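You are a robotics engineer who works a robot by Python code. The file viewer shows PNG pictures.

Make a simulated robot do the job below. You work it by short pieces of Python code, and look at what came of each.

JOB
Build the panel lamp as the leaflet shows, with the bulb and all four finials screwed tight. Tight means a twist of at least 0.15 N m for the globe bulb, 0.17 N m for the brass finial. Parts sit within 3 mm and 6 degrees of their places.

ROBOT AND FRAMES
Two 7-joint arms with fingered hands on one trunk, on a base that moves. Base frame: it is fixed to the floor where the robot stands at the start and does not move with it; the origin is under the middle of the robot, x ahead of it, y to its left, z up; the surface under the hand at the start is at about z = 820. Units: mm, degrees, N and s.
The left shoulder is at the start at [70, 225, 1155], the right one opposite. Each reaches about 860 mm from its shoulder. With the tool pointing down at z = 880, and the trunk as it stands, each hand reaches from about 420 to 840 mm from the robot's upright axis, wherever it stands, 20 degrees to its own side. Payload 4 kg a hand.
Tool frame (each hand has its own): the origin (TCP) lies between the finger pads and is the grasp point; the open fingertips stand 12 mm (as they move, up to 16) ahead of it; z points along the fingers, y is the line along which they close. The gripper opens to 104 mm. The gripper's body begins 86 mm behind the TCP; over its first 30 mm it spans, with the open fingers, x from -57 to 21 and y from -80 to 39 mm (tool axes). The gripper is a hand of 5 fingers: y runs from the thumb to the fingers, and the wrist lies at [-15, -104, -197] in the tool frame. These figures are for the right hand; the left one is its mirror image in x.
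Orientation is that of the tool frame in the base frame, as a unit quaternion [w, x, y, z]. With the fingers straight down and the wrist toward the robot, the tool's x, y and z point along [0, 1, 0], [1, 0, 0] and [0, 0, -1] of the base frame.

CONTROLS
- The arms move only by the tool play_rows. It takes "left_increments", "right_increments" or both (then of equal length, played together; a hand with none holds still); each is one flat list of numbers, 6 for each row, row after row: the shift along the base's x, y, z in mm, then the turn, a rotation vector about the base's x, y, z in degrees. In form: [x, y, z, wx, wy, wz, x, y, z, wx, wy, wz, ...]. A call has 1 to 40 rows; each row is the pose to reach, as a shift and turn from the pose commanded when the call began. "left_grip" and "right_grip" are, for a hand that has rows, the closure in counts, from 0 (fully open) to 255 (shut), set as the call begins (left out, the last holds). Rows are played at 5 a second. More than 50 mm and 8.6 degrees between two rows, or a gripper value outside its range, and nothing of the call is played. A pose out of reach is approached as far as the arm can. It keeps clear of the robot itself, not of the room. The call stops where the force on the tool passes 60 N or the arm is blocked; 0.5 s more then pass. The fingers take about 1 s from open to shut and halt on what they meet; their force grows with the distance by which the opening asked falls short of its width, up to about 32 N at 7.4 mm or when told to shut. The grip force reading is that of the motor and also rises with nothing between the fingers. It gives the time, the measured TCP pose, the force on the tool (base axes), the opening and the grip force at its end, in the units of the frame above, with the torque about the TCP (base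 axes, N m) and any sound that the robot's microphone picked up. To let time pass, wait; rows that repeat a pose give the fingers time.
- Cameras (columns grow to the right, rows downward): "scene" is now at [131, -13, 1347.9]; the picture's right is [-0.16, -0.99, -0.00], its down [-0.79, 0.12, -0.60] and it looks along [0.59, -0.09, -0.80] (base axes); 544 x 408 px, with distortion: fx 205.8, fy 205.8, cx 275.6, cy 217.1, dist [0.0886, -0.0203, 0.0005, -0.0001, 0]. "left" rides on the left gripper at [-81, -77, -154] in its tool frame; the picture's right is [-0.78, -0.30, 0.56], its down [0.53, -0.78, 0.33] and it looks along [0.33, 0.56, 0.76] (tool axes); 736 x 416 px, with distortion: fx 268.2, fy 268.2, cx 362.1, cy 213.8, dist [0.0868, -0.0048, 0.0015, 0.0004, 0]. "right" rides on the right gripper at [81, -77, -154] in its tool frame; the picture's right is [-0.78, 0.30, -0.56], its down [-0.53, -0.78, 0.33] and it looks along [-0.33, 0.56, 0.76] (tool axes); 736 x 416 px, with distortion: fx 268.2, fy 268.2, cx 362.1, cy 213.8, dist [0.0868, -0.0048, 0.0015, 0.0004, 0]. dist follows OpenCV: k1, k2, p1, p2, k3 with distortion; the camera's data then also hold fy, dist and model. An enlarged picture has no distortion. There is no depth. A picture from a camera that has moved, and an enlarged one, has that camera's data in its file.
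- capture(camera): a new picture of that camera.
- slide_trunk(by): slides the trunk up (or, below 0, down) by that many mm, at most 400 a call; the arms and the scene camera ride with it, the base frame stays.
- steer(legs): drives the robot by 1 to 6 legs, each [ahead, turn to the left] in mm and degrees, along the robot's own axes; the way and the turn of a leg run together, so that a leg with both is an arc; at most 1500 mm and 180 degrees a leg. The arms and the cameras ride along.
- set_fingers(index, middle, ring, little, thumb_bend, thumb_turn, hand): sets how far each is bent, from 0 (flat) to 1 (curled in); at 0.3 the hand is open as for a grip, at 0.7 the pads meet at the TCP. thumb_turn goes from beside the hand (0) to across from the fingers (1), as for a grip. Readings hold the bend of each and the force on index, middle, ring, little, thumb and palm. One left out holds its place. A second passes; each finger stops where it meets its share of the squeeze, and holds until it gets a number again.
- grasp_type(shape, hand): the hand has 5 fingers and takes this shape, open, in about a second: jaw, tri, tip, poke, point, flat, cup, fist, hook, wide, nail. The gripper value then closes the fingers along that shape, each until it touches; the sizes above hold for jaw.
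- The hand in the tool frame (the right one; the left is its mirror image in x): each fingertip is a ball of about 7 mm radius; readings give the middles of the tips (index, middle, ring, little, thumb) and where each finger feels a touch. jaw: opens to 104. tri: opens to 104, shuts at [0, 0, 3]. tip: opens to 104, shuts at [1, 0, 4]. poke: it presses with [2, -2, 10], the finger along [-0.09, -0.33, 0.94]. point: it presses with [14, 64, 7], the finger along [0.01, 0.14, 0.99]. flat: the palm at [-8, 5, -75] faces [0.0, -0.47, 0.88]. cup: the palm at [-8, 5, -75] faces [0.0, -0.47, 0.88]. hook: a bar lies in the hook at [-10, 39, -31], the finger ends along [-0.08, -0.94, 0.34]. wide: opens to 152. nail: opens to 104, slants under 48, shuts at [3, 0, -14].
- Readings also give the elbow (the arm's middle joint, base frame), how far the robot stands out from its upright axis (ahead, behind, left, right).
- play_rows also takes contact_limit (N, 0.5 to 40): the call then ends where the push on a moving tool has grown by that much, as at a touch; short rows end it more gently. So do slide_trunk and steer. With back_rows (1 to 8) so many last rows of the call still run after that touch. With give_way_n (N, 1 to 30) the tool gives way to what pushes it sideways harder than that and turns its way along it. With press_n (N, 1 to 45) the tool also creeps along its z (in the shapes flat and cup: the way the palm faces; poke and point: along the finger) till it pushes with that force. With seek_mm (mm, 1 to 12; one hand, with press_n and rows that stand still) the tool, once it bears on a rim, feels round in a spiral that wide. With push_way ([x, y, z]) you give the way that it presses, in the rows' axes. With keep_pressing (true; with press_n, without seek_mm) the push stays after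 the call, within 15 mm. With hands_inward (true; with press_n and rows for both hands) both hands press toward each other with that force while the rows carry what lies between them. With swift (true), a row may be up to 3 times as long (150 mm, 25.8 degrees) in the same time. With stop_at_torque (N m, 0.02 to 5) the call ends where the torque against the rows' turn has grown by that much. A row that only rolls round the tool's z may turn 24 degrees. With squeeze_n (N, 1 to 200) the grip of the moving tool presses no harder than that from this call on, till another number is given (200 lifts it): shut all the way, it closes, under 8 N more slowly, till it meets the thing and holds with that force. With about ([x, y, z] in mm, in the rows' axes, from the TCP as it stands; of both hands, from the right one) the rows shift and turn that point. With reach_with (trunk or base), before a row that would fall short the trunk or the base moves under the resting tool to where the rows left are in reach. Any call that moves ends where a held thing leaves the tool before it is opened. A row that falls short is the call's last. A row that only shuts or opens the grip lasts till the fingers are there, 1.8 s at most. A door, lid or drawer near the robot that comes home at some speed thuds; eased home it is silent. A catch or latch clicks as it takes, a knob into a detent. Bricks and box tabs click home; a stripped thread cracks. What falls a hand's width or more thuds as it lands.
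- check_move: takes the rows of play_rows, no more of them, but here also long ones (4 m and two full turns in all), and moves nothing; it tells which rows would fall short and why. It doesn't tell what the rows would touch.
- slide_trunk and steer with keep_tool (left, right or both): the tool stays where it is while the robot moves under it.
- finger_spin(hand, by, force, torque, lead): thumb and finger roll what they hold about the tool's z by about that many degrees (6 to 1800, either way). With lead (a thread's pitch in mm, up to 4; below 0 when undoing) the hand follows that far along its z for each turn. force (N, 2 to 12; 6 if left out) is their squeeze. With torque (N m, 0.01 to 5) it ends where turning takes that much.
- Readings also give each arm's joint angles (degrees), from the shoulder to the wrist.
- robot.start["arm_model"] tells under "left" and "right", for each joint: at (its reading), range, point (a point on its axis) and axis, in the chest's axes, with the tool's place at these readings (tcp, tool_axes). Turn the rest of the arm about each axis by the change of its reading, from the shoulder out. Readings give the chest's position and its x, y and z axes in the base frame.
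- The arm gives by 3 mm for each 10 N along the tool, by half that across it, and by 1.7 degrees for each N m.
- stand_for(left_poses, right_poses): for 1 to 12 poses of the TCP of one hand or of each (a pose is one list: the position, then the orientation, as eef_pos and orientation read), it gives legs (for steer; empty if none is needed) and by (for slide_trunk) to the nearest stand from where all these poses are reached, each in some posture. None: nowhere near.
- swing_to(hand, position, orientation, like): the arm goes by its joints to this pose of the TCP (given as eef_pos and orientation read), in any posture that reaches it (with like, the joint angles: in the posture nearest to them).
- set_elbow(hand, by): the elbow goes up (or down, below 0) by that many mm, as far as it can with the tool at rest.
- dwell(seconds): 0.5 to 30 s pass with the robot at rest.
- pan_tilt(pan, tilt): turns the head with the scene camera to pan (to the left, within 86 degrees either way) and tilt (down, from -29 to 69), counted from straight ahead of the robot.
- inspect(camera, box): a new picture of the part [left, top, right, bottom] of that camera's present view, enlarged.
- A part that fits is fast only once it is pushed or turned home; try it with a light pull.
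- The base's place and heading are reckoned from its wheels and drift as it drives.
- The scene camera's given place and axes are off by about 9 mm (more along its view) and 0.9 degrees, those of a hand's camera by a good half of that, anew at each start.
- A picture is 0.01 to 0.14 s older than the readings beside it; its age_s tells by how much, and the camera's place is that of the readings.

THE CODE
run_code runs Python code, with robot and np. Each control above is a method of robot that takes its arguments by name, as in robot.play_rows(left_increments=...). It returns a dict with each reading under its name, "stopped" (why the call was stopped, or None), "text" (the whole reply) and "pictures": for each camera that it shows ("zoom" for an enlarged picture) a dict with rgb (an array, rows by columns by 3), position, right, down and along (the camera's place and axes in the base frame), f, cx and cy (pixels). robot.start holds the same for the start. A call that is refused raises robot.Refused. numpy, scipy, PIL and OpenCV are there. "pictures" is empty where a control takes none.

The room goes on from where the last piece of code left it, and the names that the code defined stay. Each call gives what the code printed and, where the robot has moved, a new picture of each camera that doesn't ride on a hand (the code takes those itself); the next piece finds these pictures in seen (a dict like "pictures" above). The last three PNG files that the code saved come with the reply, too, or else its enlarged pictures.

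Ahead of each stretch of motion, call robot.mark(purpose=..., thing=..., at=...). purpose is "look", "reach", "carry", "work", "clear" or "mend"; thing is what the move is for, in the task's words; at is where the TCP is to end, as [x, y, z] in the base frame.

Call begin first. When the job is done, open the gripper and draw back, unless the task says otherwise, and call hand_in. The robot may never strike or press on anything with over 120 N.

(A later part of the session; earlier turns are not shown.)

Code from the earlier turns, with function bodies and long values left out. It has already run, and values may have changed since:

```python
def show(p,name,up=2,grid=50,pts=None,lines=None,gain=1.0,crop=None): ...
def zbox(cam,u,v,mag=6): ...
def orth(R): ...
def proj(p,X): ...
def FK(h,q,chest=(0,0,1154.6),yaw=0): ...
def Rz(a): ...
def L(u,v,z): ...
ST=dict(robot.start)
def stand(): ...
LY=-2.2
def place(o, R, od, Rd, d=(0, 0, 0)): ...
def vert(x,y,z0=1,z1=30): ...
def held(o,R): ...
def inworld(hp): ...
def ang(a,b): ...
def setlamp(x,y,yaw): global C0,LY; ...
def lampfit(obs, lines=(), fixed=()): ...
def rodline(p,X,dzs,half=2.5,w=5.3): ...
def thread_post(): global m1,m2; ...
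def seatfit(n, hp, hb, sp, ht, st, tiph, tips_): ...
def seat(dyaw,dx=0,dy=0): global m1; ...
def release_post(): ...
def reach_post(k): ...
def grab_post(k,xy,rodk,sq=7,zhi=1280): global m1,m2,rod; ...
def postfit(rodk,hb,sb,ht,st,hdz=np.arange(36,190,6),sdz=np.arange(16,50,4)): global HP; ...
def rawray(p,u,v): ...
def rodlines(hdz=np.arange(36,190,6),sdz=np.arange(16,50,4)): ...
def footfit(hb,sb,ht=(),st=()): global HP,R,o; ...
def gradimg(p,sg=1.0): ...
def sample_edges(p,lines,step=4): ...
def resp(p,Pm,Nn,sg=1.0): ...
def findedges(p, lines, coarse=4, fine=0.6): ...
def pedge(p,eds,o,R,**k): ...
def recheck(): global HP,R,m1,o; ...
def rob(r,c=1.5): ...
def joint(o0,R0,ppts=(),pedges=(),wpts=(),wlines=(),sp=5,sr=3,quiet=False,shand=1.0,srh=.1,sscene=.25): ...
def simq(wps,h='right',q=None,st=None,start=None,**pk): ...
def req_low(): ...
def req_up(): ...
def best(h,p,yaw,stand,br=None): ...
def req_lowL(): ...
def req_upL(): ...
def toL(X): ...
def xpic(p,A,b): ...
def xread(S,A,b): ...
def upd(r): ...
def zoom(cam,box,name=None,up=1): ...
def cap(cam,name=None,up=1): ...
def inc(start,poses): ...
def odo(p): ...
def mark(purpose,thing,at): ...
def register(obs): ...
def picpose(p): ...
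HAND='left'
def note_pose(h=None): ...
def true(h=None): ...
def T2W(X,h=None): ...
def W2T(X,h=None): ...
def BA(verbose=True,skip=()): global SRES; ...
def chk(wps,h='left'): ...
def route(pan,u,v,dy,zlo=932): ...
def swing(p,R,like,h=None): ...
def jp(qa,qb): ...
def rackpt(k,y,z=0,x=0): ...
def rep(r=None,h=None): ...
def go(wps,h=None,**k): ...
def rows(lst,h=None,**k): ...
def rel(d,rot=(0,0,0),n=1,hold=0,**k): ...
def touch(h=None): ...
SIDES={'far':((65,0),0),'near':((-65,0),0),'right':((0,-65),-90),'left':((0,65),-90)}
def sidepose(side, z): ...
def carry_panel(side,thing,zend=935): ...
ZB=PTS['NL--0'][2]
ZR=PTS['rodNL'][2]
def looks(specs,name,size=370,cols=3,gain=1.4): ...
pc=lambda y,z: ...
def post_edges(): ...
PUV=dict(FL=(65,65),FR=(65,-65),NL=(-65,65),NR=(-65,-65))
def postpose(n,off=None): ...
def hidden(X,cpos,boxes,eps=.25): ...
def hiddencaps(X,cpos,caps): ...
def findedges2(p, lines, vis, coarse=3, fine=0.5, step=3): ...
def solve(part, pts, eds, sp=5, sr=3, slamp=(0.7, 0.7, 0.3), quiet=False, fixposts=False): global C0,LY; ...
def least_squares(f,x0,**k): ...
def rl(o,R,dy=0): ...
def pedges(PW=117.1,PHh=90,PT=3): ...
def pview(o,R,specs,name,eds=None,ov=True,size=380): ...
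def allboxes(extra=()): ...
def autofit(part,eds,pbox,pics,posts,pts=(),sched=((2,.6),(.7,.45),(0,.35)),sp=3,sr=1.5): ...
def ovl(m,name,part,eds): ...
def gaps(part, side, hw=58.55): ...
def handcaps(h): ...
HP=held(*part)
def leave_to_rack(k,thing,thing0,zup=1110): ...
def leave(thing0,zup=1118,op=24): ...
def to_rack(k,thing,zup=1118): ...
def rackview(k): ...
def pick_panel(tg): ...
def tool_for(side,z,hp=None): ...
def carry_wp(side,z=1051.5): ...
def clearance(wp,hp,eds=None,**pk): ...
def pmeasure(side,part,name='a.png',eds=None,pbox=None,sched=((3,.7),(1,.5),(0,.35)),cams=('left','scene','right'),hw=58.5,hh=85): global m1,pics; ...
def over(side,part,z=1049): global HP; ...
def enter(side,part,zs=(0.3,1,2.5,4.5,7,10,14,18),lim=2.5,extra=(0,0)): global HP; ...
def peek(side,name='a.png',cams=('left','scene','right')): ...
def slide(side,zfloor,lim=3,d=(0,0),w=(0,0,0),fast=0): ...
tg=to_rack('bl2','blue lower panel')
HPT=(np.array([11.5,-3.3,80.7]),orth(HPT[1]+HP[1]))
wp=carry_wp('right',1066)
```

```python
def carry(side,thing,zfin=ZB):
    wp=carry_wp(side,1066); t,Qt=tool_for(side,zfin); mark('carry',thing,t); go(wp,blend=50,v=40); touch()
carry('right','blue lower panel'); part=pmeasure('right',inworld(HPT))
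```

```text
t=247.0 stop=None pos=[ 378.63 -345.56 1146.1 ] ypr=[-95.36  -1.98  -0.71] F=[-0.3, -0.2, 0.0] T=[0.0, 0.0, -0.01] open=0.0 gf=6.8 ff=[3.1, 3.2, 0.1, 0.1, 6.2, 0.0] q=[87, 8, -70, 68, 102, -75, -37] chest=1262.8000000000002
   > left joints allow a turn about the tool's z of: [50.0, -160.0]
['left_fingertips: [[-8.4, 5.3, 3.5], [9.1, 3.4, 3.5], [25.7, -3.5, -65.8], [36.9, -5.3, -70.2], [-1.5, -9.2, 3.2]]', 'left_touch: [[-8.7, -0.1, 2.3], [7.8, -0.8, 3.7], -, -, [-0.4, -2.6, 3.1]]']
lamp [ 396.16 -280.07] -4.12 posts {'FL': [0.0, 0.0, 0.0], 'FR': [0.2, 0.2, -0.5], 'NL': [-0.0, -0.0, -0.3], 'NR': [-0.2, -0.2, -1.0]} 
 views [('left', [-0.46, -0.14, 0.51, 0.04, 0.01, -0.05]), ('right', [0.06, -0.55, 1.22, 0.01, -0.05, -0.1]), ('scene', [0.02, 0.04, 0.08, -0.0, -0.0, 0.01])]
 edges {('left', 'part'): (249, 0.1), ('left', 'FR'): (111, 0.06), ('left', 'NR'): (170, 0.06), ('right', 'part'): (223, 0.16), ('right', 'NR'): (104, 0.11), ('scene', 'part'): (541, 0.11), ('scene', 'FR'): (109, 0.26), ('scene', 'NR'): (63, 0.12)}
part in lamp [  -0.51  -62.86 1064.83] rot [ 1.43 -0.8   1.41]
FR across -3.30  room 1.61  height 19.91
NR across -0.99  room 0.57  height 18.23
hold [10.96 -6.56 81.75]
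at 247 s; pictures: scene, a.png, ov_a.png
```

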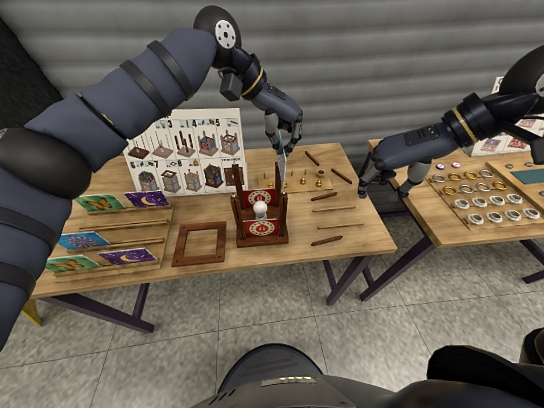

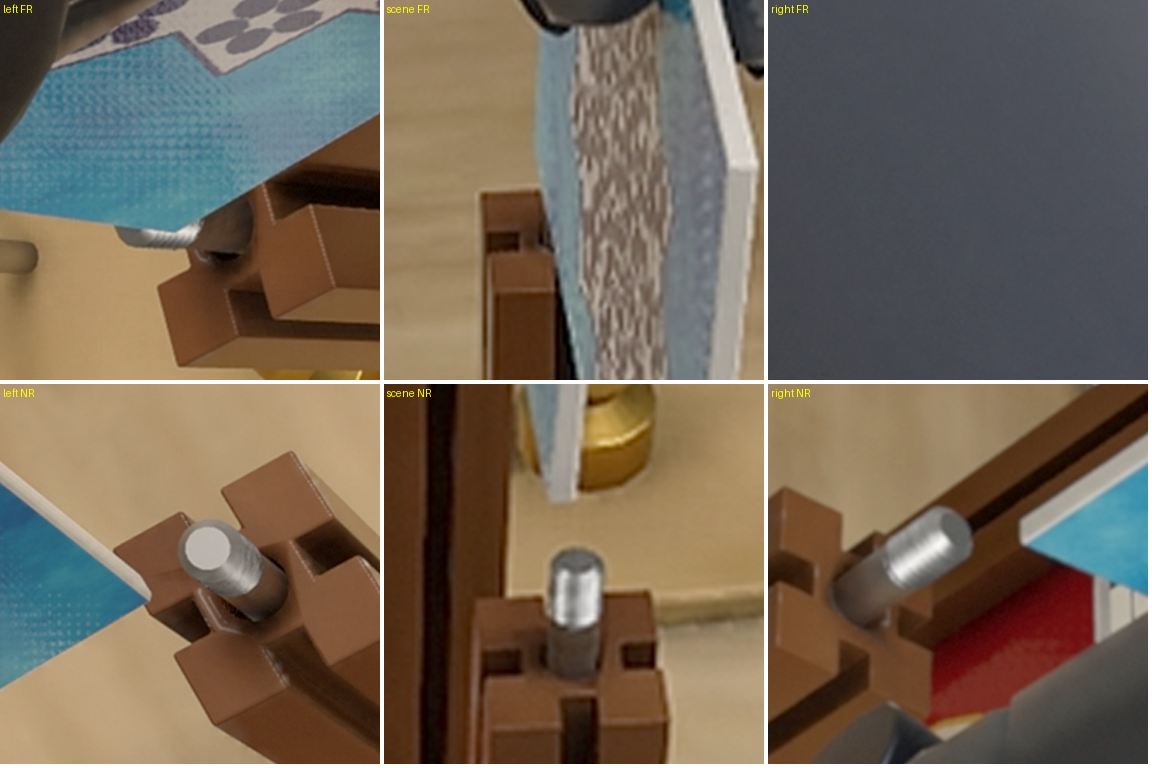

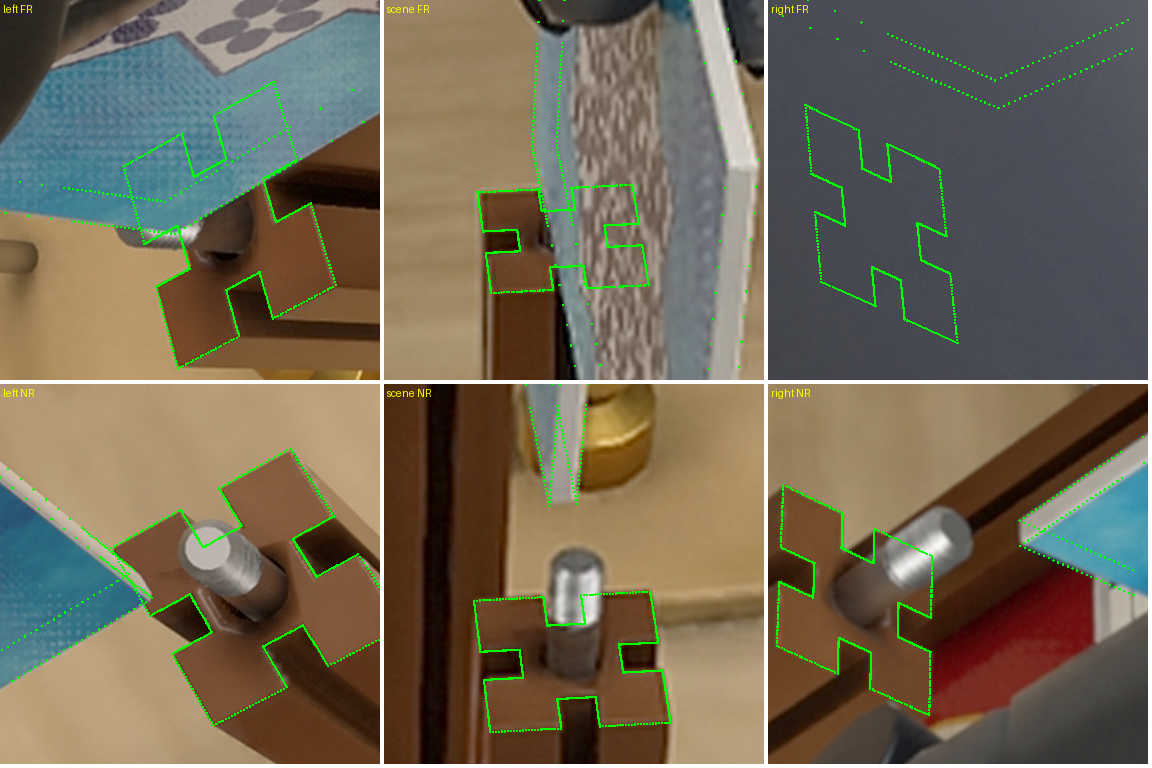

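```python
f=cap('right'); u,v=proj(f,part[0]+[0,0,45]); show(zbox('right',u,v,3),'b.png',up=1,grid=0)
over('right',part); part=pmeasure('right',inworld(HP),sched=((2,.6),(.7,.45),(0,.35)))
```

```text
t=248.1 stop=None pos=[ 380.73 -345.07 1130.9 ] ypr=[-96.62  -2.87   0.06] F=[-0.1, 0.5, -0.7] T=[-0.02, 0.0, -0.01] open=0.0 gf=7.5 ff=[3.2, 3.2, 0.0, 0.1, 6.2, 0.0] q=[85, 8, -70, 67, 103, -74, -40] chest=1263.0000000000002
   > left joints allow a turn about the tool's z of: [40.0, -160.0]
lamp [ 395.79 -280.14] -4.19 posts {'FL': [0.0, 0.0, 0.0], 'FR': [0.2, 0.2, -0.7], 'NL': [-0.0, -0.0, -0.1], 'NR': [-0.2, -0.2, -0.8]} 
 views [('left', [-0.07, 0.44, 0.87, 0.06, -0.02, -0.01]), ('right', [0.06, -0.47, 1.25, -0.04, -0.04, -0.02]), ('scene', [0.0, 0.0, 0.02, 0.0, 0.0, 0.0])]
 edges {('left', 'part'): (242, 0.11), ('left', 'FR'): (112, 0.1), ('left', 'NR'): (190, 0.06), ('right', 'part'): (190, 0.16), ('right', 'NR'): (136, 0.13), ('scene', 'part'): (517, 0.11), ('scene', 'FR'): (109, 0.25), ('scene', 'NR'): (104, 0.11)}
part in lamp [  -0.3   -64.   1048.64] rot [ 0.53 -0.13  0.14]
FR across -0.90  room 1.37  height 3.01
NR across -1.12  room 0.79  height 2.75
hold [10.85 -6.65 81.77]
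at 248 s; pictures: scene, b.png, a.png, ov_a.png
```

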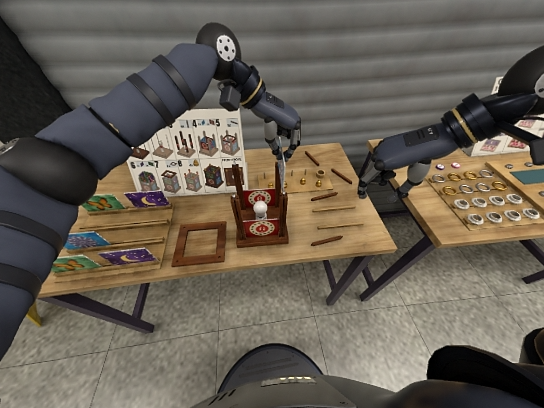

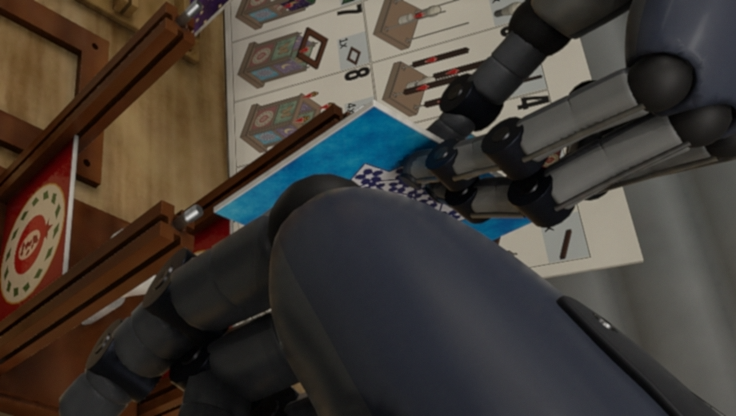

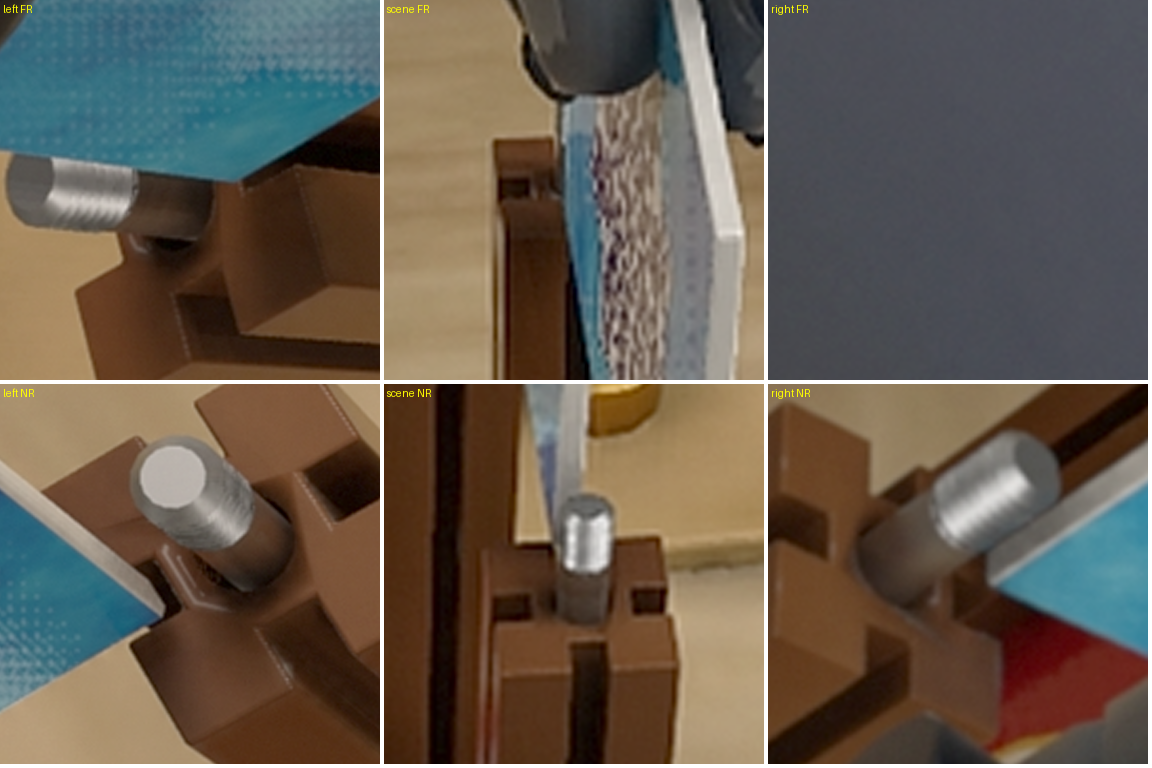

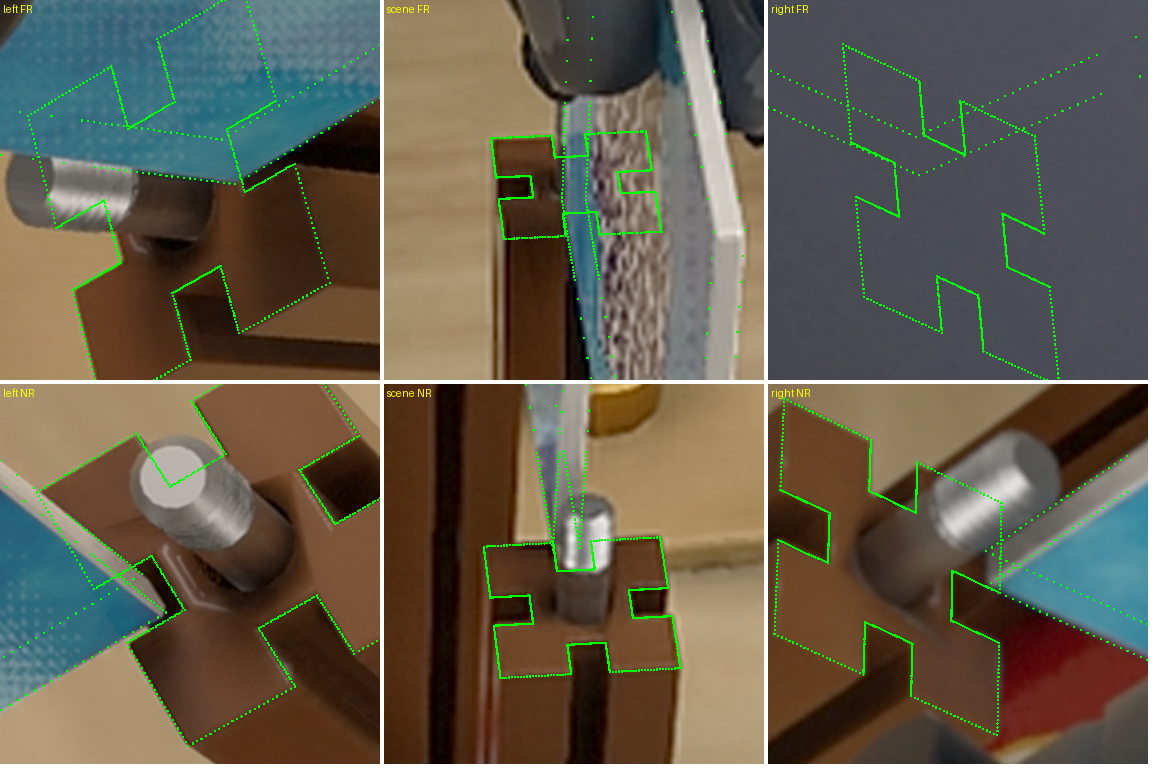

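```python
r=enter('right',part); m1=peek('right')
```

```text
FR across -0.90  room 1.37  height 3.01
NR across -1.12  room 0.79  height 2.75
shift [ 0.22 -1.05  0.  ] yaw 0.11
t=250.2 stop=None pos=[ 380.22 -347.57 1113.1 ] ypr=[-96.62  -2.87   0.06] F=[0.7, -0.4, -0.3] T=[-0.02, 0.03, 0.0] open=1.1 gf=6.7 ff=[3.1, 2.8, 0.0, 0.1, 5.8, 0.1] q=[85, 8, -72, 67, 103, -72, -40] chest=1262.6000000000001
   > left joints allow a turn about the tool's z of: [50.0, -160.0]
part in lamp [   0.72  -65.9  1031.23] rot [ 0.47 -0.15  0.28]
at 250 s; pictures: scene, a.png
```

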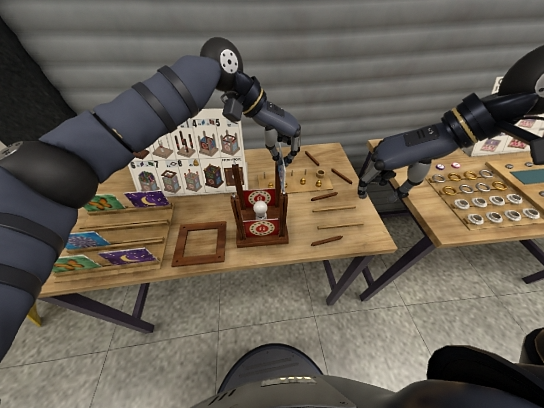

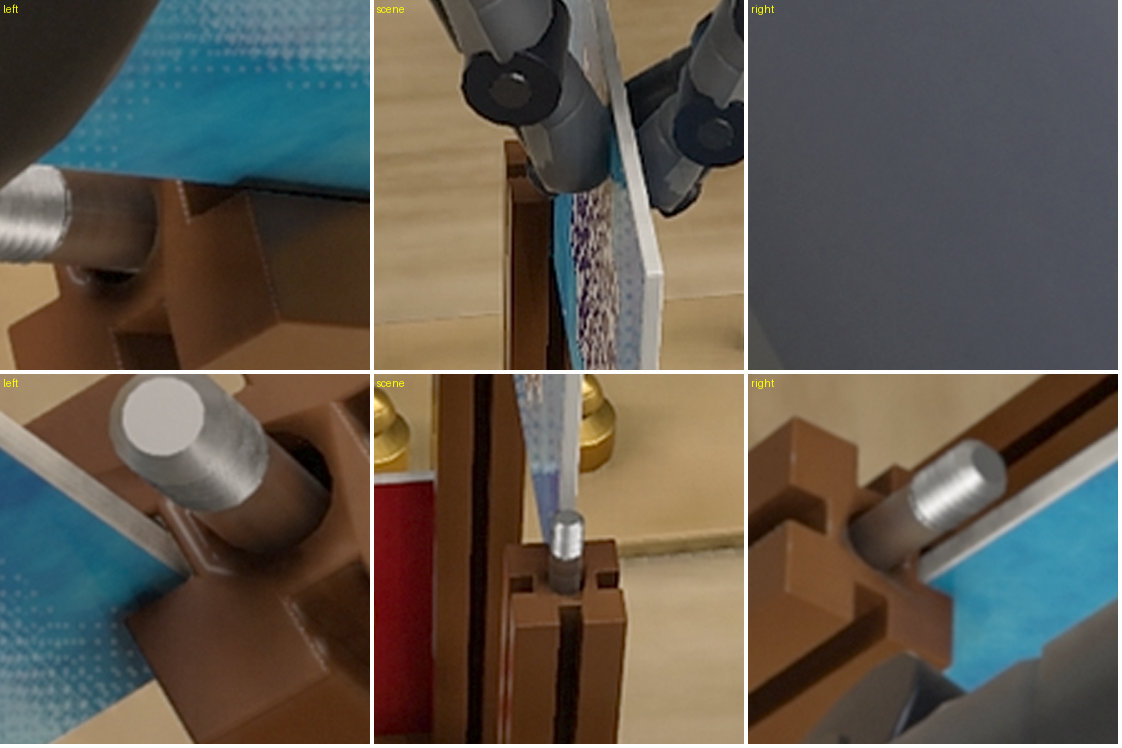

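```python
def armclear(wps,h=None):
    h=h or HAND; qs=simq(wps,h=h); st=stand(); p_,R_,el=FK(h,qs[-1],(st[0],st[1],1154.6+st[3]),st[2]); s=1 if h=='right' else -1
    w=p_+R_@[-15*s,-104,-197]; cam=p_+R_@[81*s,-77,-154]; S=np.linspace(w,el,50)
    d={n:round(np.linalg.norm(S-L(*PUV[n],ZR),axis=1).min()) for n in PUV}; dc={n:round(np.linalg.norm(cam-L(*PUV[n],ZR))) for n in PUV}
    print('q',qs[-1].round(),'wrist',w.round(),'elbow',np.round(el),'forearm axis to rod tips',d,'camera',dc); return min(d.values()),min(dc.values())
P,Q=true(); a=armclear([(P-[0,0,180],Q)]); print(ST['left_elbow'])
```

```text
q [ 69.   7. -78.  62.  97. -60. -52.] wrist [ 407. -236. 1125.] elbow [[-100.  -84. 1263.]
 [-100.  -14. 1263.]
 [  -8.   -3. 1227.]
 [ 209.    3. 1146.]
 [ 283.  -65. 1134.]
 [ 407. -235. 1125.]
 [ 404. -270. 1083.]] forearm axis to rod tips {'FL': 25, 'FR': 128, 'NL': 40, 'NR': 137} camera {'FL': 162, 'FR': 177, 'NL': 55, 'NR': 91}
[ 229.5   11.1 1239.4]
at 250 s; pictures: none, as the robot has not moved
```

```python
def armclear(wps,h=None):
    h=h or HAND; qs=simq(wps,h=h); st=stand(); p_,R_,el=FK(h,qs[-1],(st[0],st[1],1154.6+st[3]),st[2]); s=1 if h=='right' else -1; el=np.array(el)[3]
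    w=p_+R_@[-15*s,-104,-197]; cam=p_+R_@[81*s,-77,-154]; S=np.linspace(w,el,50)
    d={n:round(np.linalg.norm(S-L(*PUV[n],ZR),axis=1).min()) for n in PUV}; dc={n:round(np.linalg.norm(cam-L(*PUV[n],ZR))) for n in PUV}
    print('q',qs[-1].round(),'wrist',w.round(),'elbow',np.round(el),'forearm axis to rod tips',d,'camera',dc); return min(d.values()),min(dc.values())
a=armclear([(P-[0,0,180],Q)])
r=slide('right',ZB,d=(-.4,-.3),w=(0,-.3,0))
m1=looks([('scene',L(0,-65,900),1.2),('right',L(0,-65,900),1.),('scene',L(-65,40,1060),1.)],'a.png')
```

```text
q [ 69.   7. -78.  62.  97. -60. -52.] wrist [ 407. -236. 1125.] elbow [ 209.    3. 1146.] forearm axis to rod tips {'FL': 88, 'FR': 139, 'NL': 79, 'NR': 147} camera {'FL': 162, 'FR': 177, 'NL': 55, 'NR': 91}
t=258.6 stop=stopped in row 39 (left hand): the force on the tool changed by as much as was asked; the commanded pose now lies on the row's line, as far along as the tool got pos=[ 379.53 -346.06  933.2 ] ypr=[-96.74  -3.43   0.21] F=[-0.7, 1.0, 0.6] T=[0.04, 0.0, -0.04] open=0.5 gf=7.2 ff=[2.9, 3.0, 0.0, 0.0, 6.0, 0.0] q=[68, 7, -77, 62, 97, -60, -52] chest=1260.5000000000002
   > left joints allow a turn about the tool's z of: [40.0, -150.0]
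   > stopped in row 39 (left hand): the force on the tool changed by as much as was asked; the commanded pose now lies on the row's line, as far along as the tool got
part in lamp [ -0.09 -65.64 852.2 ] rot [-0.02 -0.08  0.18]
at 259 s; pictures: scene, a.png
```

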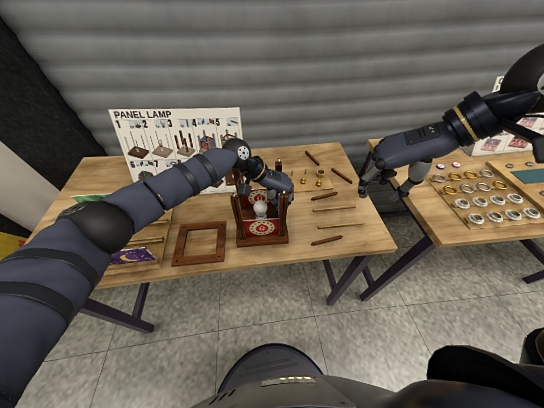

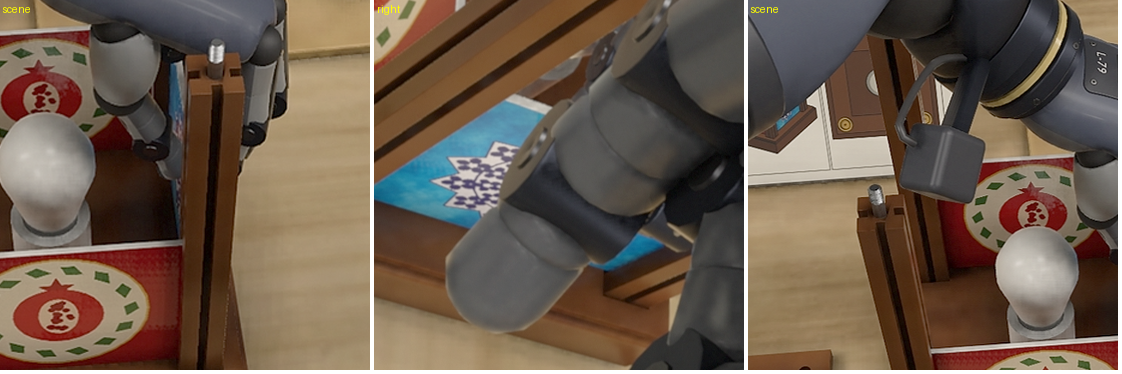

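```python
HPB=HP
leave('blue lower panel'); tg=to_rack('bl1','blue lower panel')
m1=rackview('bl1'); print(true()[0]-tg)
```

```text
26 rows: every row is in reach
left fingertips at the last pose, as now bent (base frame): [[407.0, 243.0, 947.0], [409.0, 260.0, 947.0], [383.0, 278.0, 1007.0], [383.0, 289.0, 1013.0], [370.0, 253.0, 948.0]]
t=266.1 stop=None pos=[388.51 247.81 951.5 ] ypr=[-2.31 -0.08  0.08] F=[0.2, 0.2, 0.8] T=[0.01, -0.01, -0.01] open=24.3 gf=0.0 ff=[0.1, 0.0, 0.0, 0.1, 0.1, 0.1] q=[65, 77, -80, 87, 78, -39, 13] chest=1262.4000000000003
   > left joints allow a turn about the tool's z of: [90.0, -170.0]
[ 0.38 -0.11 41.33]
at 266 s; pictures: scene, a.png
```

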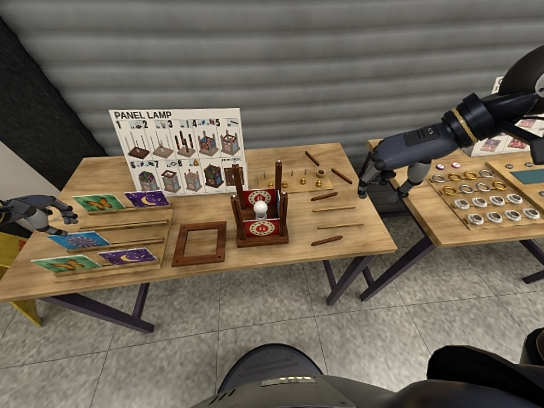

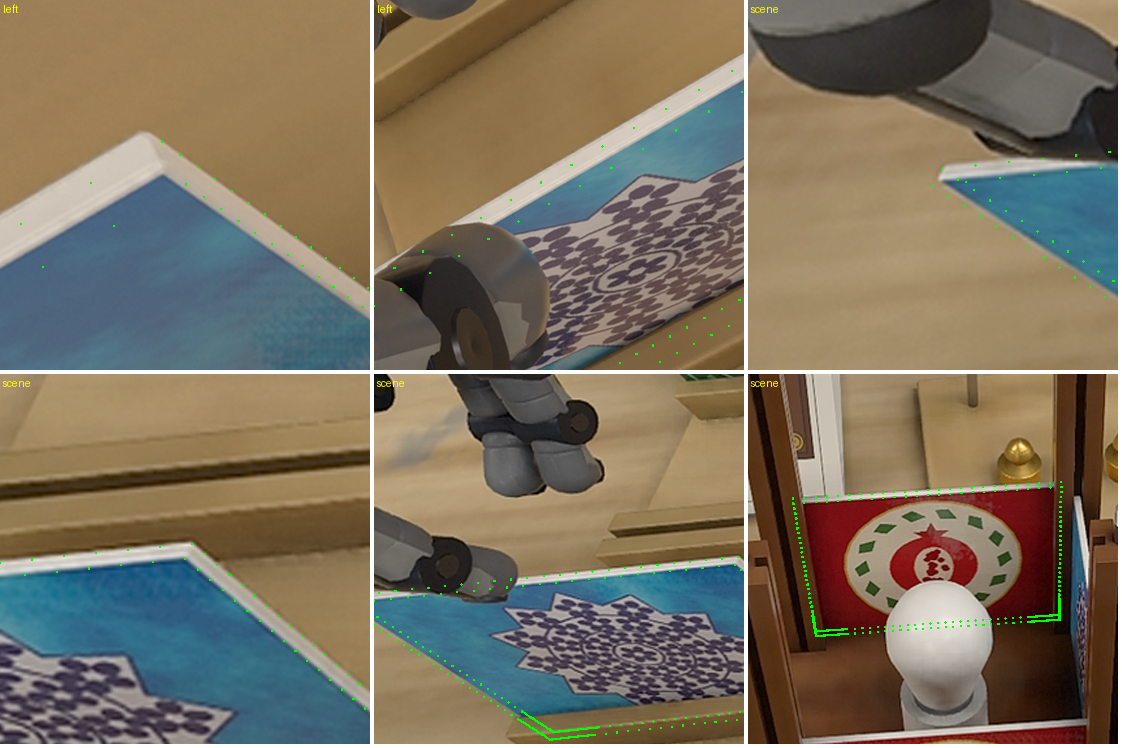

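```python
HPT=(np.array([11.3,-4.5,81.]),orth(2*HPT[1]+HPB[1]))
pick_panel(tg+[0.7,0,0])
wp=carry_wp('left',1066); r=go(wp,check=True,blend=50); cl=clearance(wp,HPT,blend=50); print(cl)
if 'every row is in reach' in r['text'] and min(cl[:-10])>12:
    carry('left','blue lower panel'); part=pmeasure('left',inworld(HPT))
```

```text
t=267.1 stop=None pos=[387.61 246.31 909.8 ] ypr=[-1.82  0.    0.16] F=[-0.2, 0.6, -0.5] T=[0.04, 0.03, 0.04] open=24.3 gf=0.0 ff=[0.0, 0.0, 0.0, 0.0, 0.0, 0.0] q=[61, 75, -81, 84, 75, -34, 15] chest=1262.4000000000003
   > left joints allow a turn about the tool's z of: [0.0, -160.0]
t=269.0 stop=None pos=[387.71 246.61 910.  ] ypr=[-1.66 -0.08  0.08] F=[0.6, -0.1, 0.6] T=[0.03, 0.01, 0.02] open=0.0 gf=7.2 ff=[3.7, 3.4, 0.0, 0.0, 6.8, 0.0] q=[61, 75, -81, 84, 75, -34, 15] chest=1262.4000000000003
   > left joints allow a turn about the tool's z of: [0.0, -160.0]
['left_fingertips: [[-7.6, 3.8, 3.5], [8.9, 3.6, 3.5], [24.6, -7.1, -62.4], [36.9, -8.0, -67.1], [0.7, -10.0, 2.8]]', 'left_touch: [[-8.1, -0.8, 3.6], [8.5, -0.5, 4.0], -, -, [0.7, -4.3, 2.7]]']
20 rows: every row is in reach
left fingertips at the last pose, as now bent (base frame): [[383.0, -212.0, 1143.0], [400.0, -214.0, 1143.0], [416.0, -202.0, 1209.0], [427.0, -201.0, 1214.0], [392.0, -199.0, 1143.0]]
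[250, 244, 238, 232, 227, 221, 215, 210, 204, 199, 193, 188, 183, 179, 174, 169, 165, 161, 156, 152, 148, 144, 140, 136, 132, 128, 124, 120, 116, 112, 108, 105, 101, 97, 93, 89, 86, 82, 78, 75, 71, 67, 64, 60, 57, 53, 50, 47, 44, 41, 38, 35, 33, 31, 30, 29, 28, 27, 27, 26, 25, 23, 21, 19, 16, 14, 11, 10, 8, 7, 6]
t=273.7 stop=None pos=[ 389.48 -216.5  1148.8 ] ypr=[-95.93  -2.45  -0.79] F=[0.0, -0.2, 0.0] T=[0.01, 0.02, 0.01] open=0.0 gf=7.3 ff=[3.3, 3.3, 0.0, 0.1, 6.5, 0.1] q=[86, 26, -69, 77, 109, -79, -45] chest=1262.4000000000003
   > left joints allow a turn about the tool's z of: [60.0, -230.0]
['left_fingertips: [[-7.6, 3.8, 3.5], [8.9, 3.6, 3.5], [25.2, -4.4, -65.0], [36.8, -5.1, -69.6], [0.7, -10.0, 2.8]]', 'left_touch: [[-8.3, -0.9, 4.1], [9.3, -0.8, 4.1], -, -, [0.1, -4.2, 3.1]]']
lamp [ 396.2  -280.57] -3.88 posts {'FL': [0.2, -0.2, 1.3], 'FR': [0.0, 0.0, -0.3], 'NL': [-0.2, 0.1, 0.3], 'NR': [-0.0, -0.0, -0.3]} 
 views [('left', [-1.3, -0.45, 1.12, 0.1, -0.05, -0.04]), ('right', [-0.4, -1.81, 1.32, 0.11, -0.06, -0.05]), ('scene', [0.09, 0.15, 0.27, -0.01, -0.01, 0.01])]
 edges {('left', 'part'): (244, 0.14), ('left', 'FL'): (124, 0.06), ('left', 'NL'): (175, 0.06), ('right', 'part'): (282, 0.09), ('right', 'FL'): (108, 0.13), ('right', 'NL'): (142, 0.08), ('scene', 'part'): (509, 0.1), ('scene', 'FL'): (128, 0.19), ('scene', 'NL'): (64, 0.11)}
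part in lamp [   3.44   66.59 1067.88] rot [ 0.69 -0.77 -2.28]
FL across 0.44  room -2.24  height 22.89
NL across -3.76  room 4.57  height 21.34
hold [14.15 -6.11 80.32]
at 274 s; pictures: scene, a.png, ov_a.png
```

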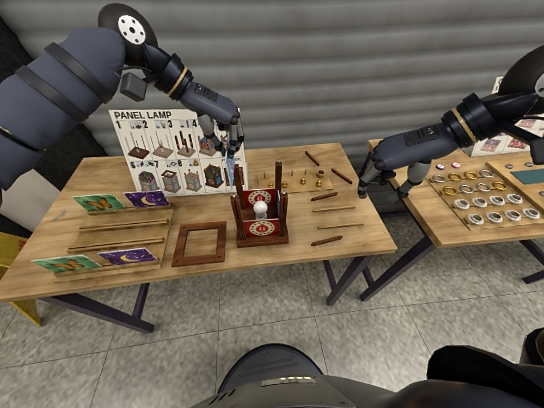

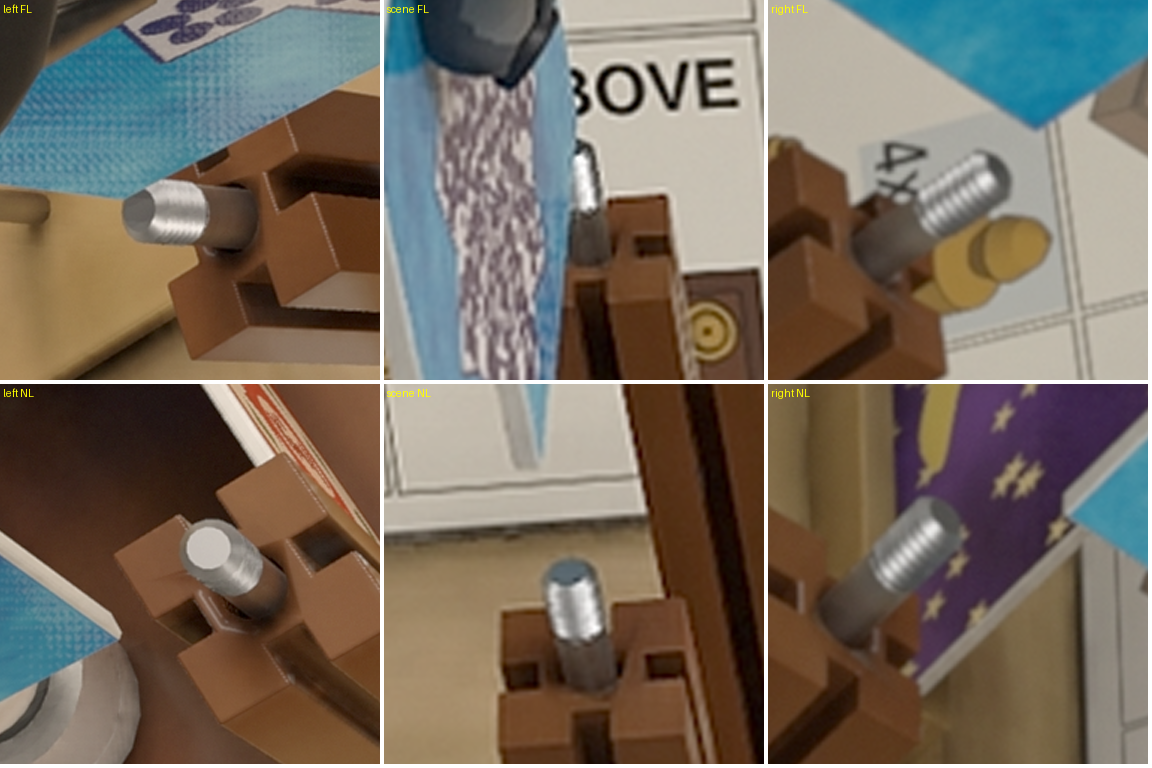

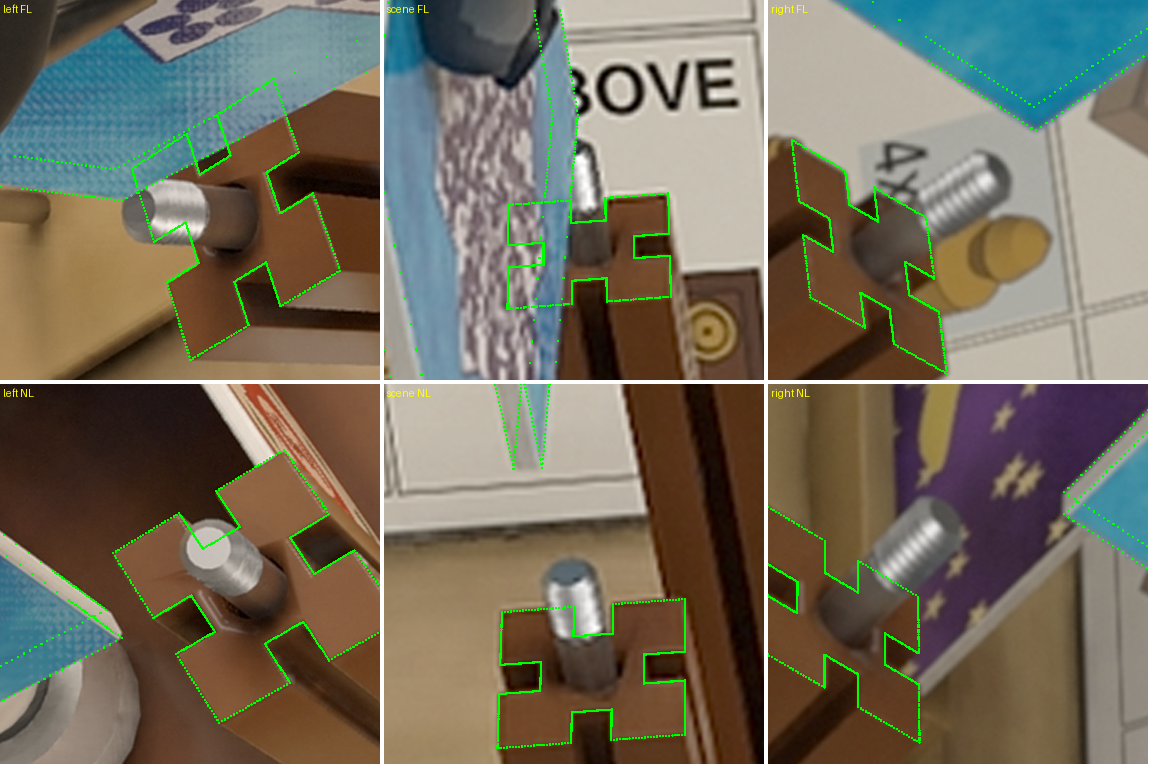

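```python
def over(side,part,z=1049):
    global HP
    HP=held(*part); z0=part[0][2]; a=place(*part,*sidepose(side,z0-4)); b=place(*part,*sidepose(side,z)); go([a,b],v=12,hold=1,blend=4)
over('left',part); part=pmeasure('left',inworld(HP),sched=((2,.6),(.7,.45),(0,.35)))
```

```text
t=274.6 stop=None pos=[ 386.68 -216.29 1128.8 ] ypr=[-93.98  -3.09   0.11] F=[0.1, -0.2, -0.7] T=[0.02, -0.01, 0.01] open=0.0 gf=6.7 ff=[3.3, 3.2, 0.1, 0.1, 6.6, 0.0] q=[84, 27, -69, 78, 108, -76, -43] chest=1262.4000000000003
   > left joints allow a turn about the tool's z of: [70.0, -230.0]
lamp [ 396.29 -280.65] -3.86 posts {'FL': [0.2, -0.2, 1.2], 'FR': [0.0, 0.0, -0.1], 'NL': [-0.2, 0.2, 0.4], 'NR': [-0.0, -0.0, -0.1]} 
 views [('left', [-0.07, 1.08, 0.87, 0.07, -0.01, 0.0]), ('right', [-0.21, -1.62, 1.39, 0.06, -0.06, -0.04]), ('scene', [0.02, 0.04, 0.18, -0.01, -0.01, 0.0])]
 edges {('left', 'part'): (247, 0.09), ('left', 'FL'): (66, 0.08), ('left', 'NL'): (193, 0.05), ('right', 'part'): (310, 0.14), ('right', 'FL'): (125, 0.14), ('right', 'NL'): (196, 0.08), ('scene', 'part'): (498, 0.11), ('scene', 'FL'): (115, 0.2), ('scene', 'NL'): (119, 0.13)}
part in lamp [   0.14   65.5  1048.41] rot [-0.04  0.22 -0.42]
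FL across -0.36  room 0.96  height 2.43
NL across -0.73  room 1.24  height 2.87
hold [14.02 -6.17 80.26]
at 275 s; pictures: scene, a.png, ov_a.png
```

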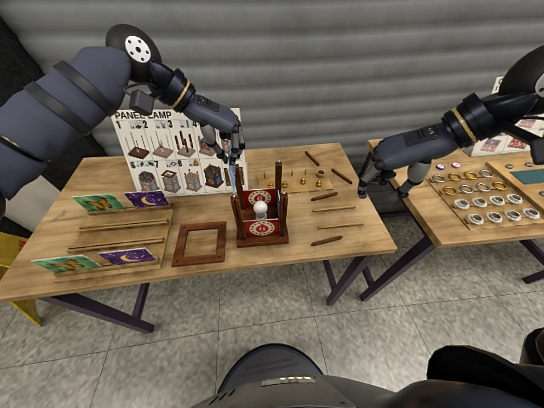

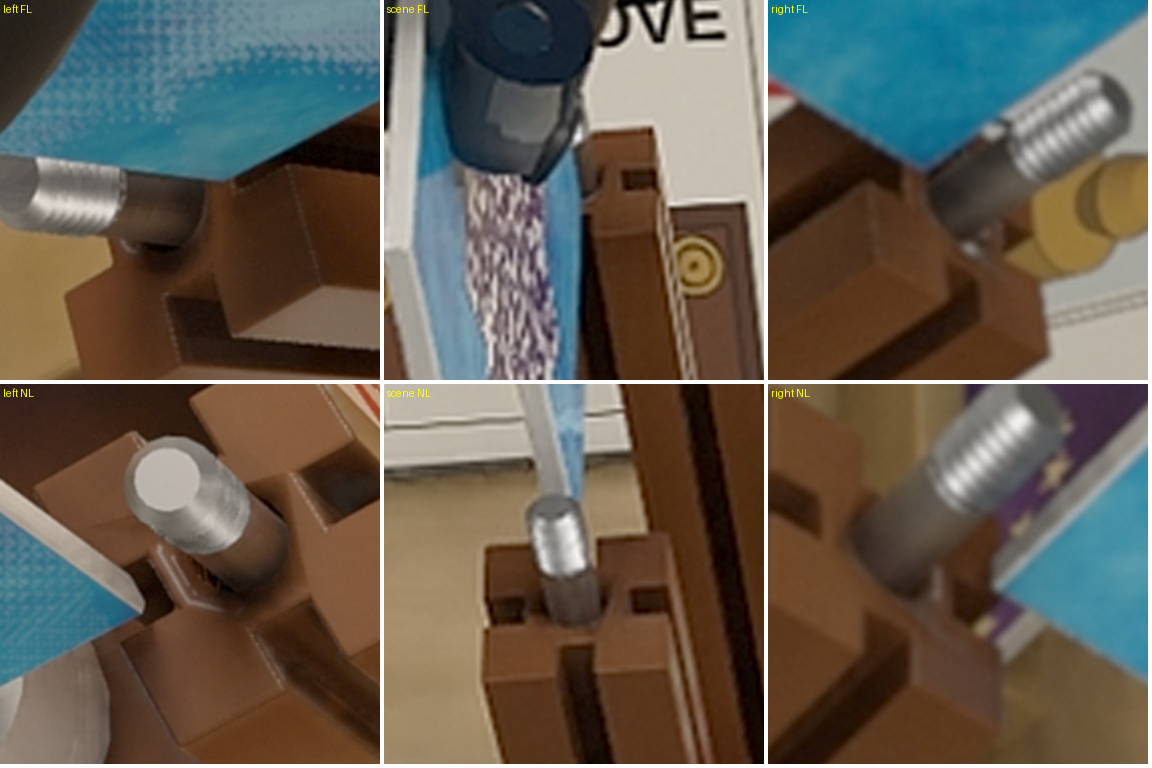

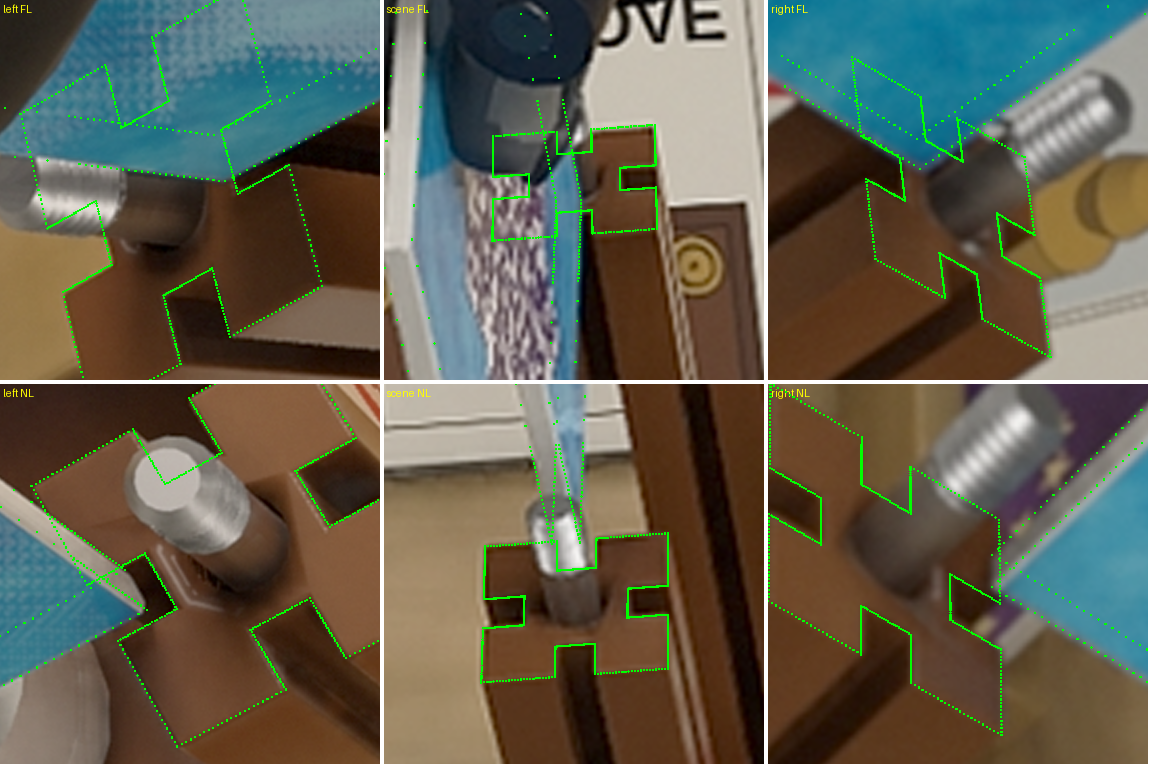

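```python
r=enter('left',part); m1=peek('left','b.png')
if not r['stopped']:
    r=slide('left',ZB)
    m1=looks([('scene',L(0,65,900),1.2),('right',L(0,65,900),1.),('left',L(-40,65,860),1.)],'a.png')
```

```text
FL across -0.36  room 0.96  height 2.43
NL across -0.73  room 1.24  height 2.87
shift [-0.17 -0.58 -0.  ] yaw 0.18
t=276.7 stop=None pos=[ 385.98 -216.29 1110.8 ] ypr=[-93.41  -2.98   0.09] F=[-0.5, 0.1, 0.3] T=[0.01, 0.02, 0.0] open=0.0 gf=6.7 ff=[3.3, 3.3, 0.1, 0.0, 6.6, 0.0] q=[82, 27, -70, 80, 106, -75, -43] chest=1262.4000000000003
   > left joints allow a turn about the tool's z of: [80.0, -230.0]
part in lamp [  -0.04   65.99 1030.19] rot [-0.06  0.25  0.11]
t=285.2 stop=stopped in row 39 (left hand): the force on the tool changed by as much as was asked; the commanded pose now lies on the row's line, as far along as the tool got pos=[ 385.68 -216.69  934.1 ] ypr=[-93.41  -2.98   0.09] F=[-0.9, 0.4, 0.6] T=[-0.02, -0.01, 0.01] open=0.0 gf=7.2 ff=[3.2, 3.8, 0.1, 0.0, 7.0, 0.0] q=[66, 26, -75, 74, 100, -62, -55] chest=1262.4000000000003
   > left joints allow a turn about the tool's z of: [110.0, -220.0]
   > stopped in row 39 (left hand): the force on the tool changed by as much as was asked; the commanded pose now lies on the row's line, as far along as the tool got
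part in lamp [ -0.57  64.55 853.18] rot [-0.07  0.31  0.14]
at 285 s; pictures: scene, b.png, a.png
```

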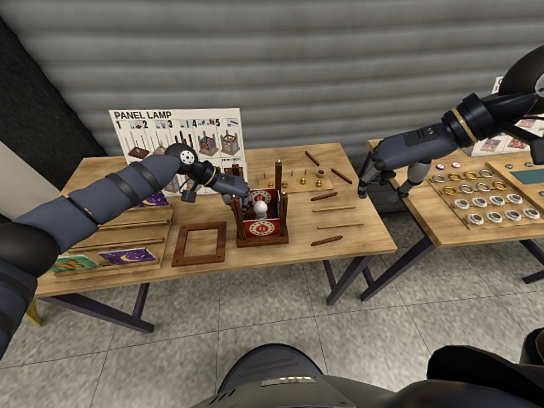

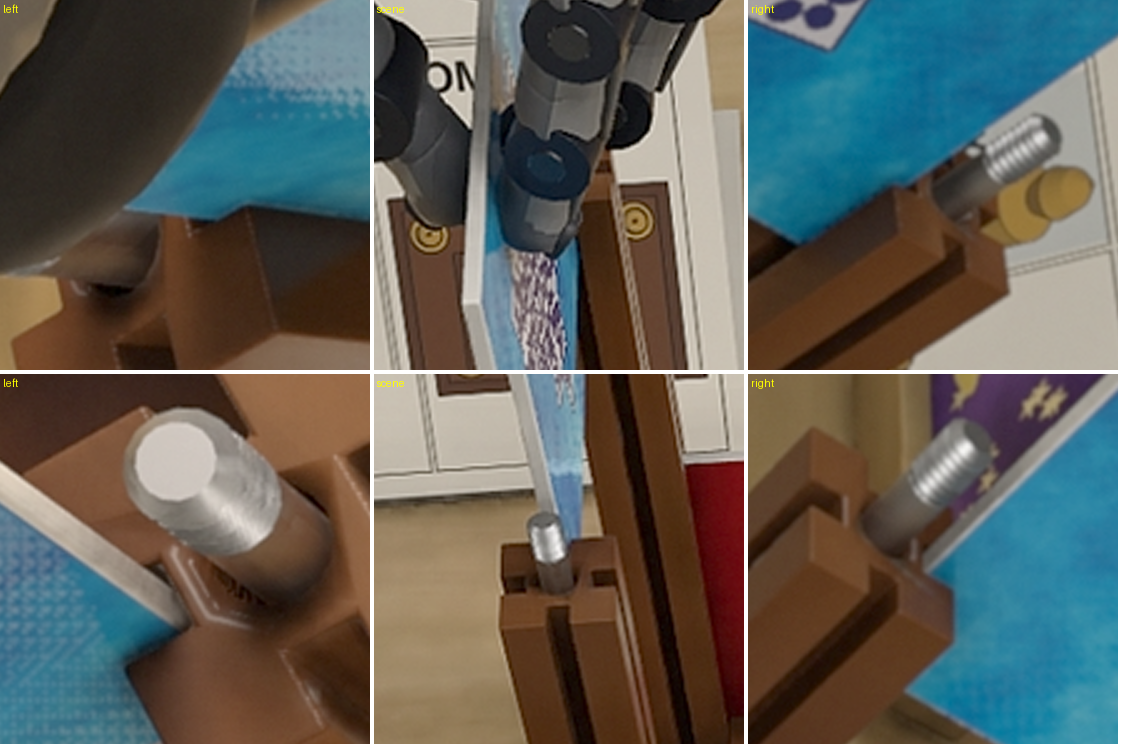

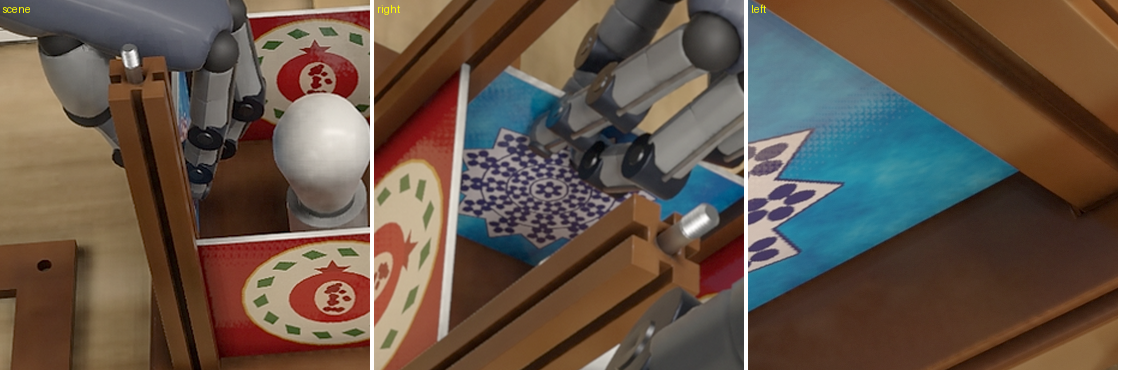

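```python
RAIL={'R1':((291,-493),7),'R2':((491,-545),9),'R3':((595,-657),-61),'R4':((738,-562),-70)}
def railends(k,z=828):
    c,y=RAIL[k]; c=np.array([*c,z]); return [c+Rz(y)@[0,s*56,0] for s in(1,-1)]
m1=looks([('scene',X,4) for k in RAIL for X in railends(k)],'a.png',size=290,cols=4)
m2=looks([('right',X,3) for X in railends('R1')]+[('right',X,3) for X in railends('R2')[:1]],'b.png',size=380,cols=3)
f=cap('right'); show(f,'c.png',up=1.4,gain=1.3,pts=np.array([X for k in RAIL for X in railends(k)]))
```

```text
at 285 s; pictures: a.png, b.png, c.png
```

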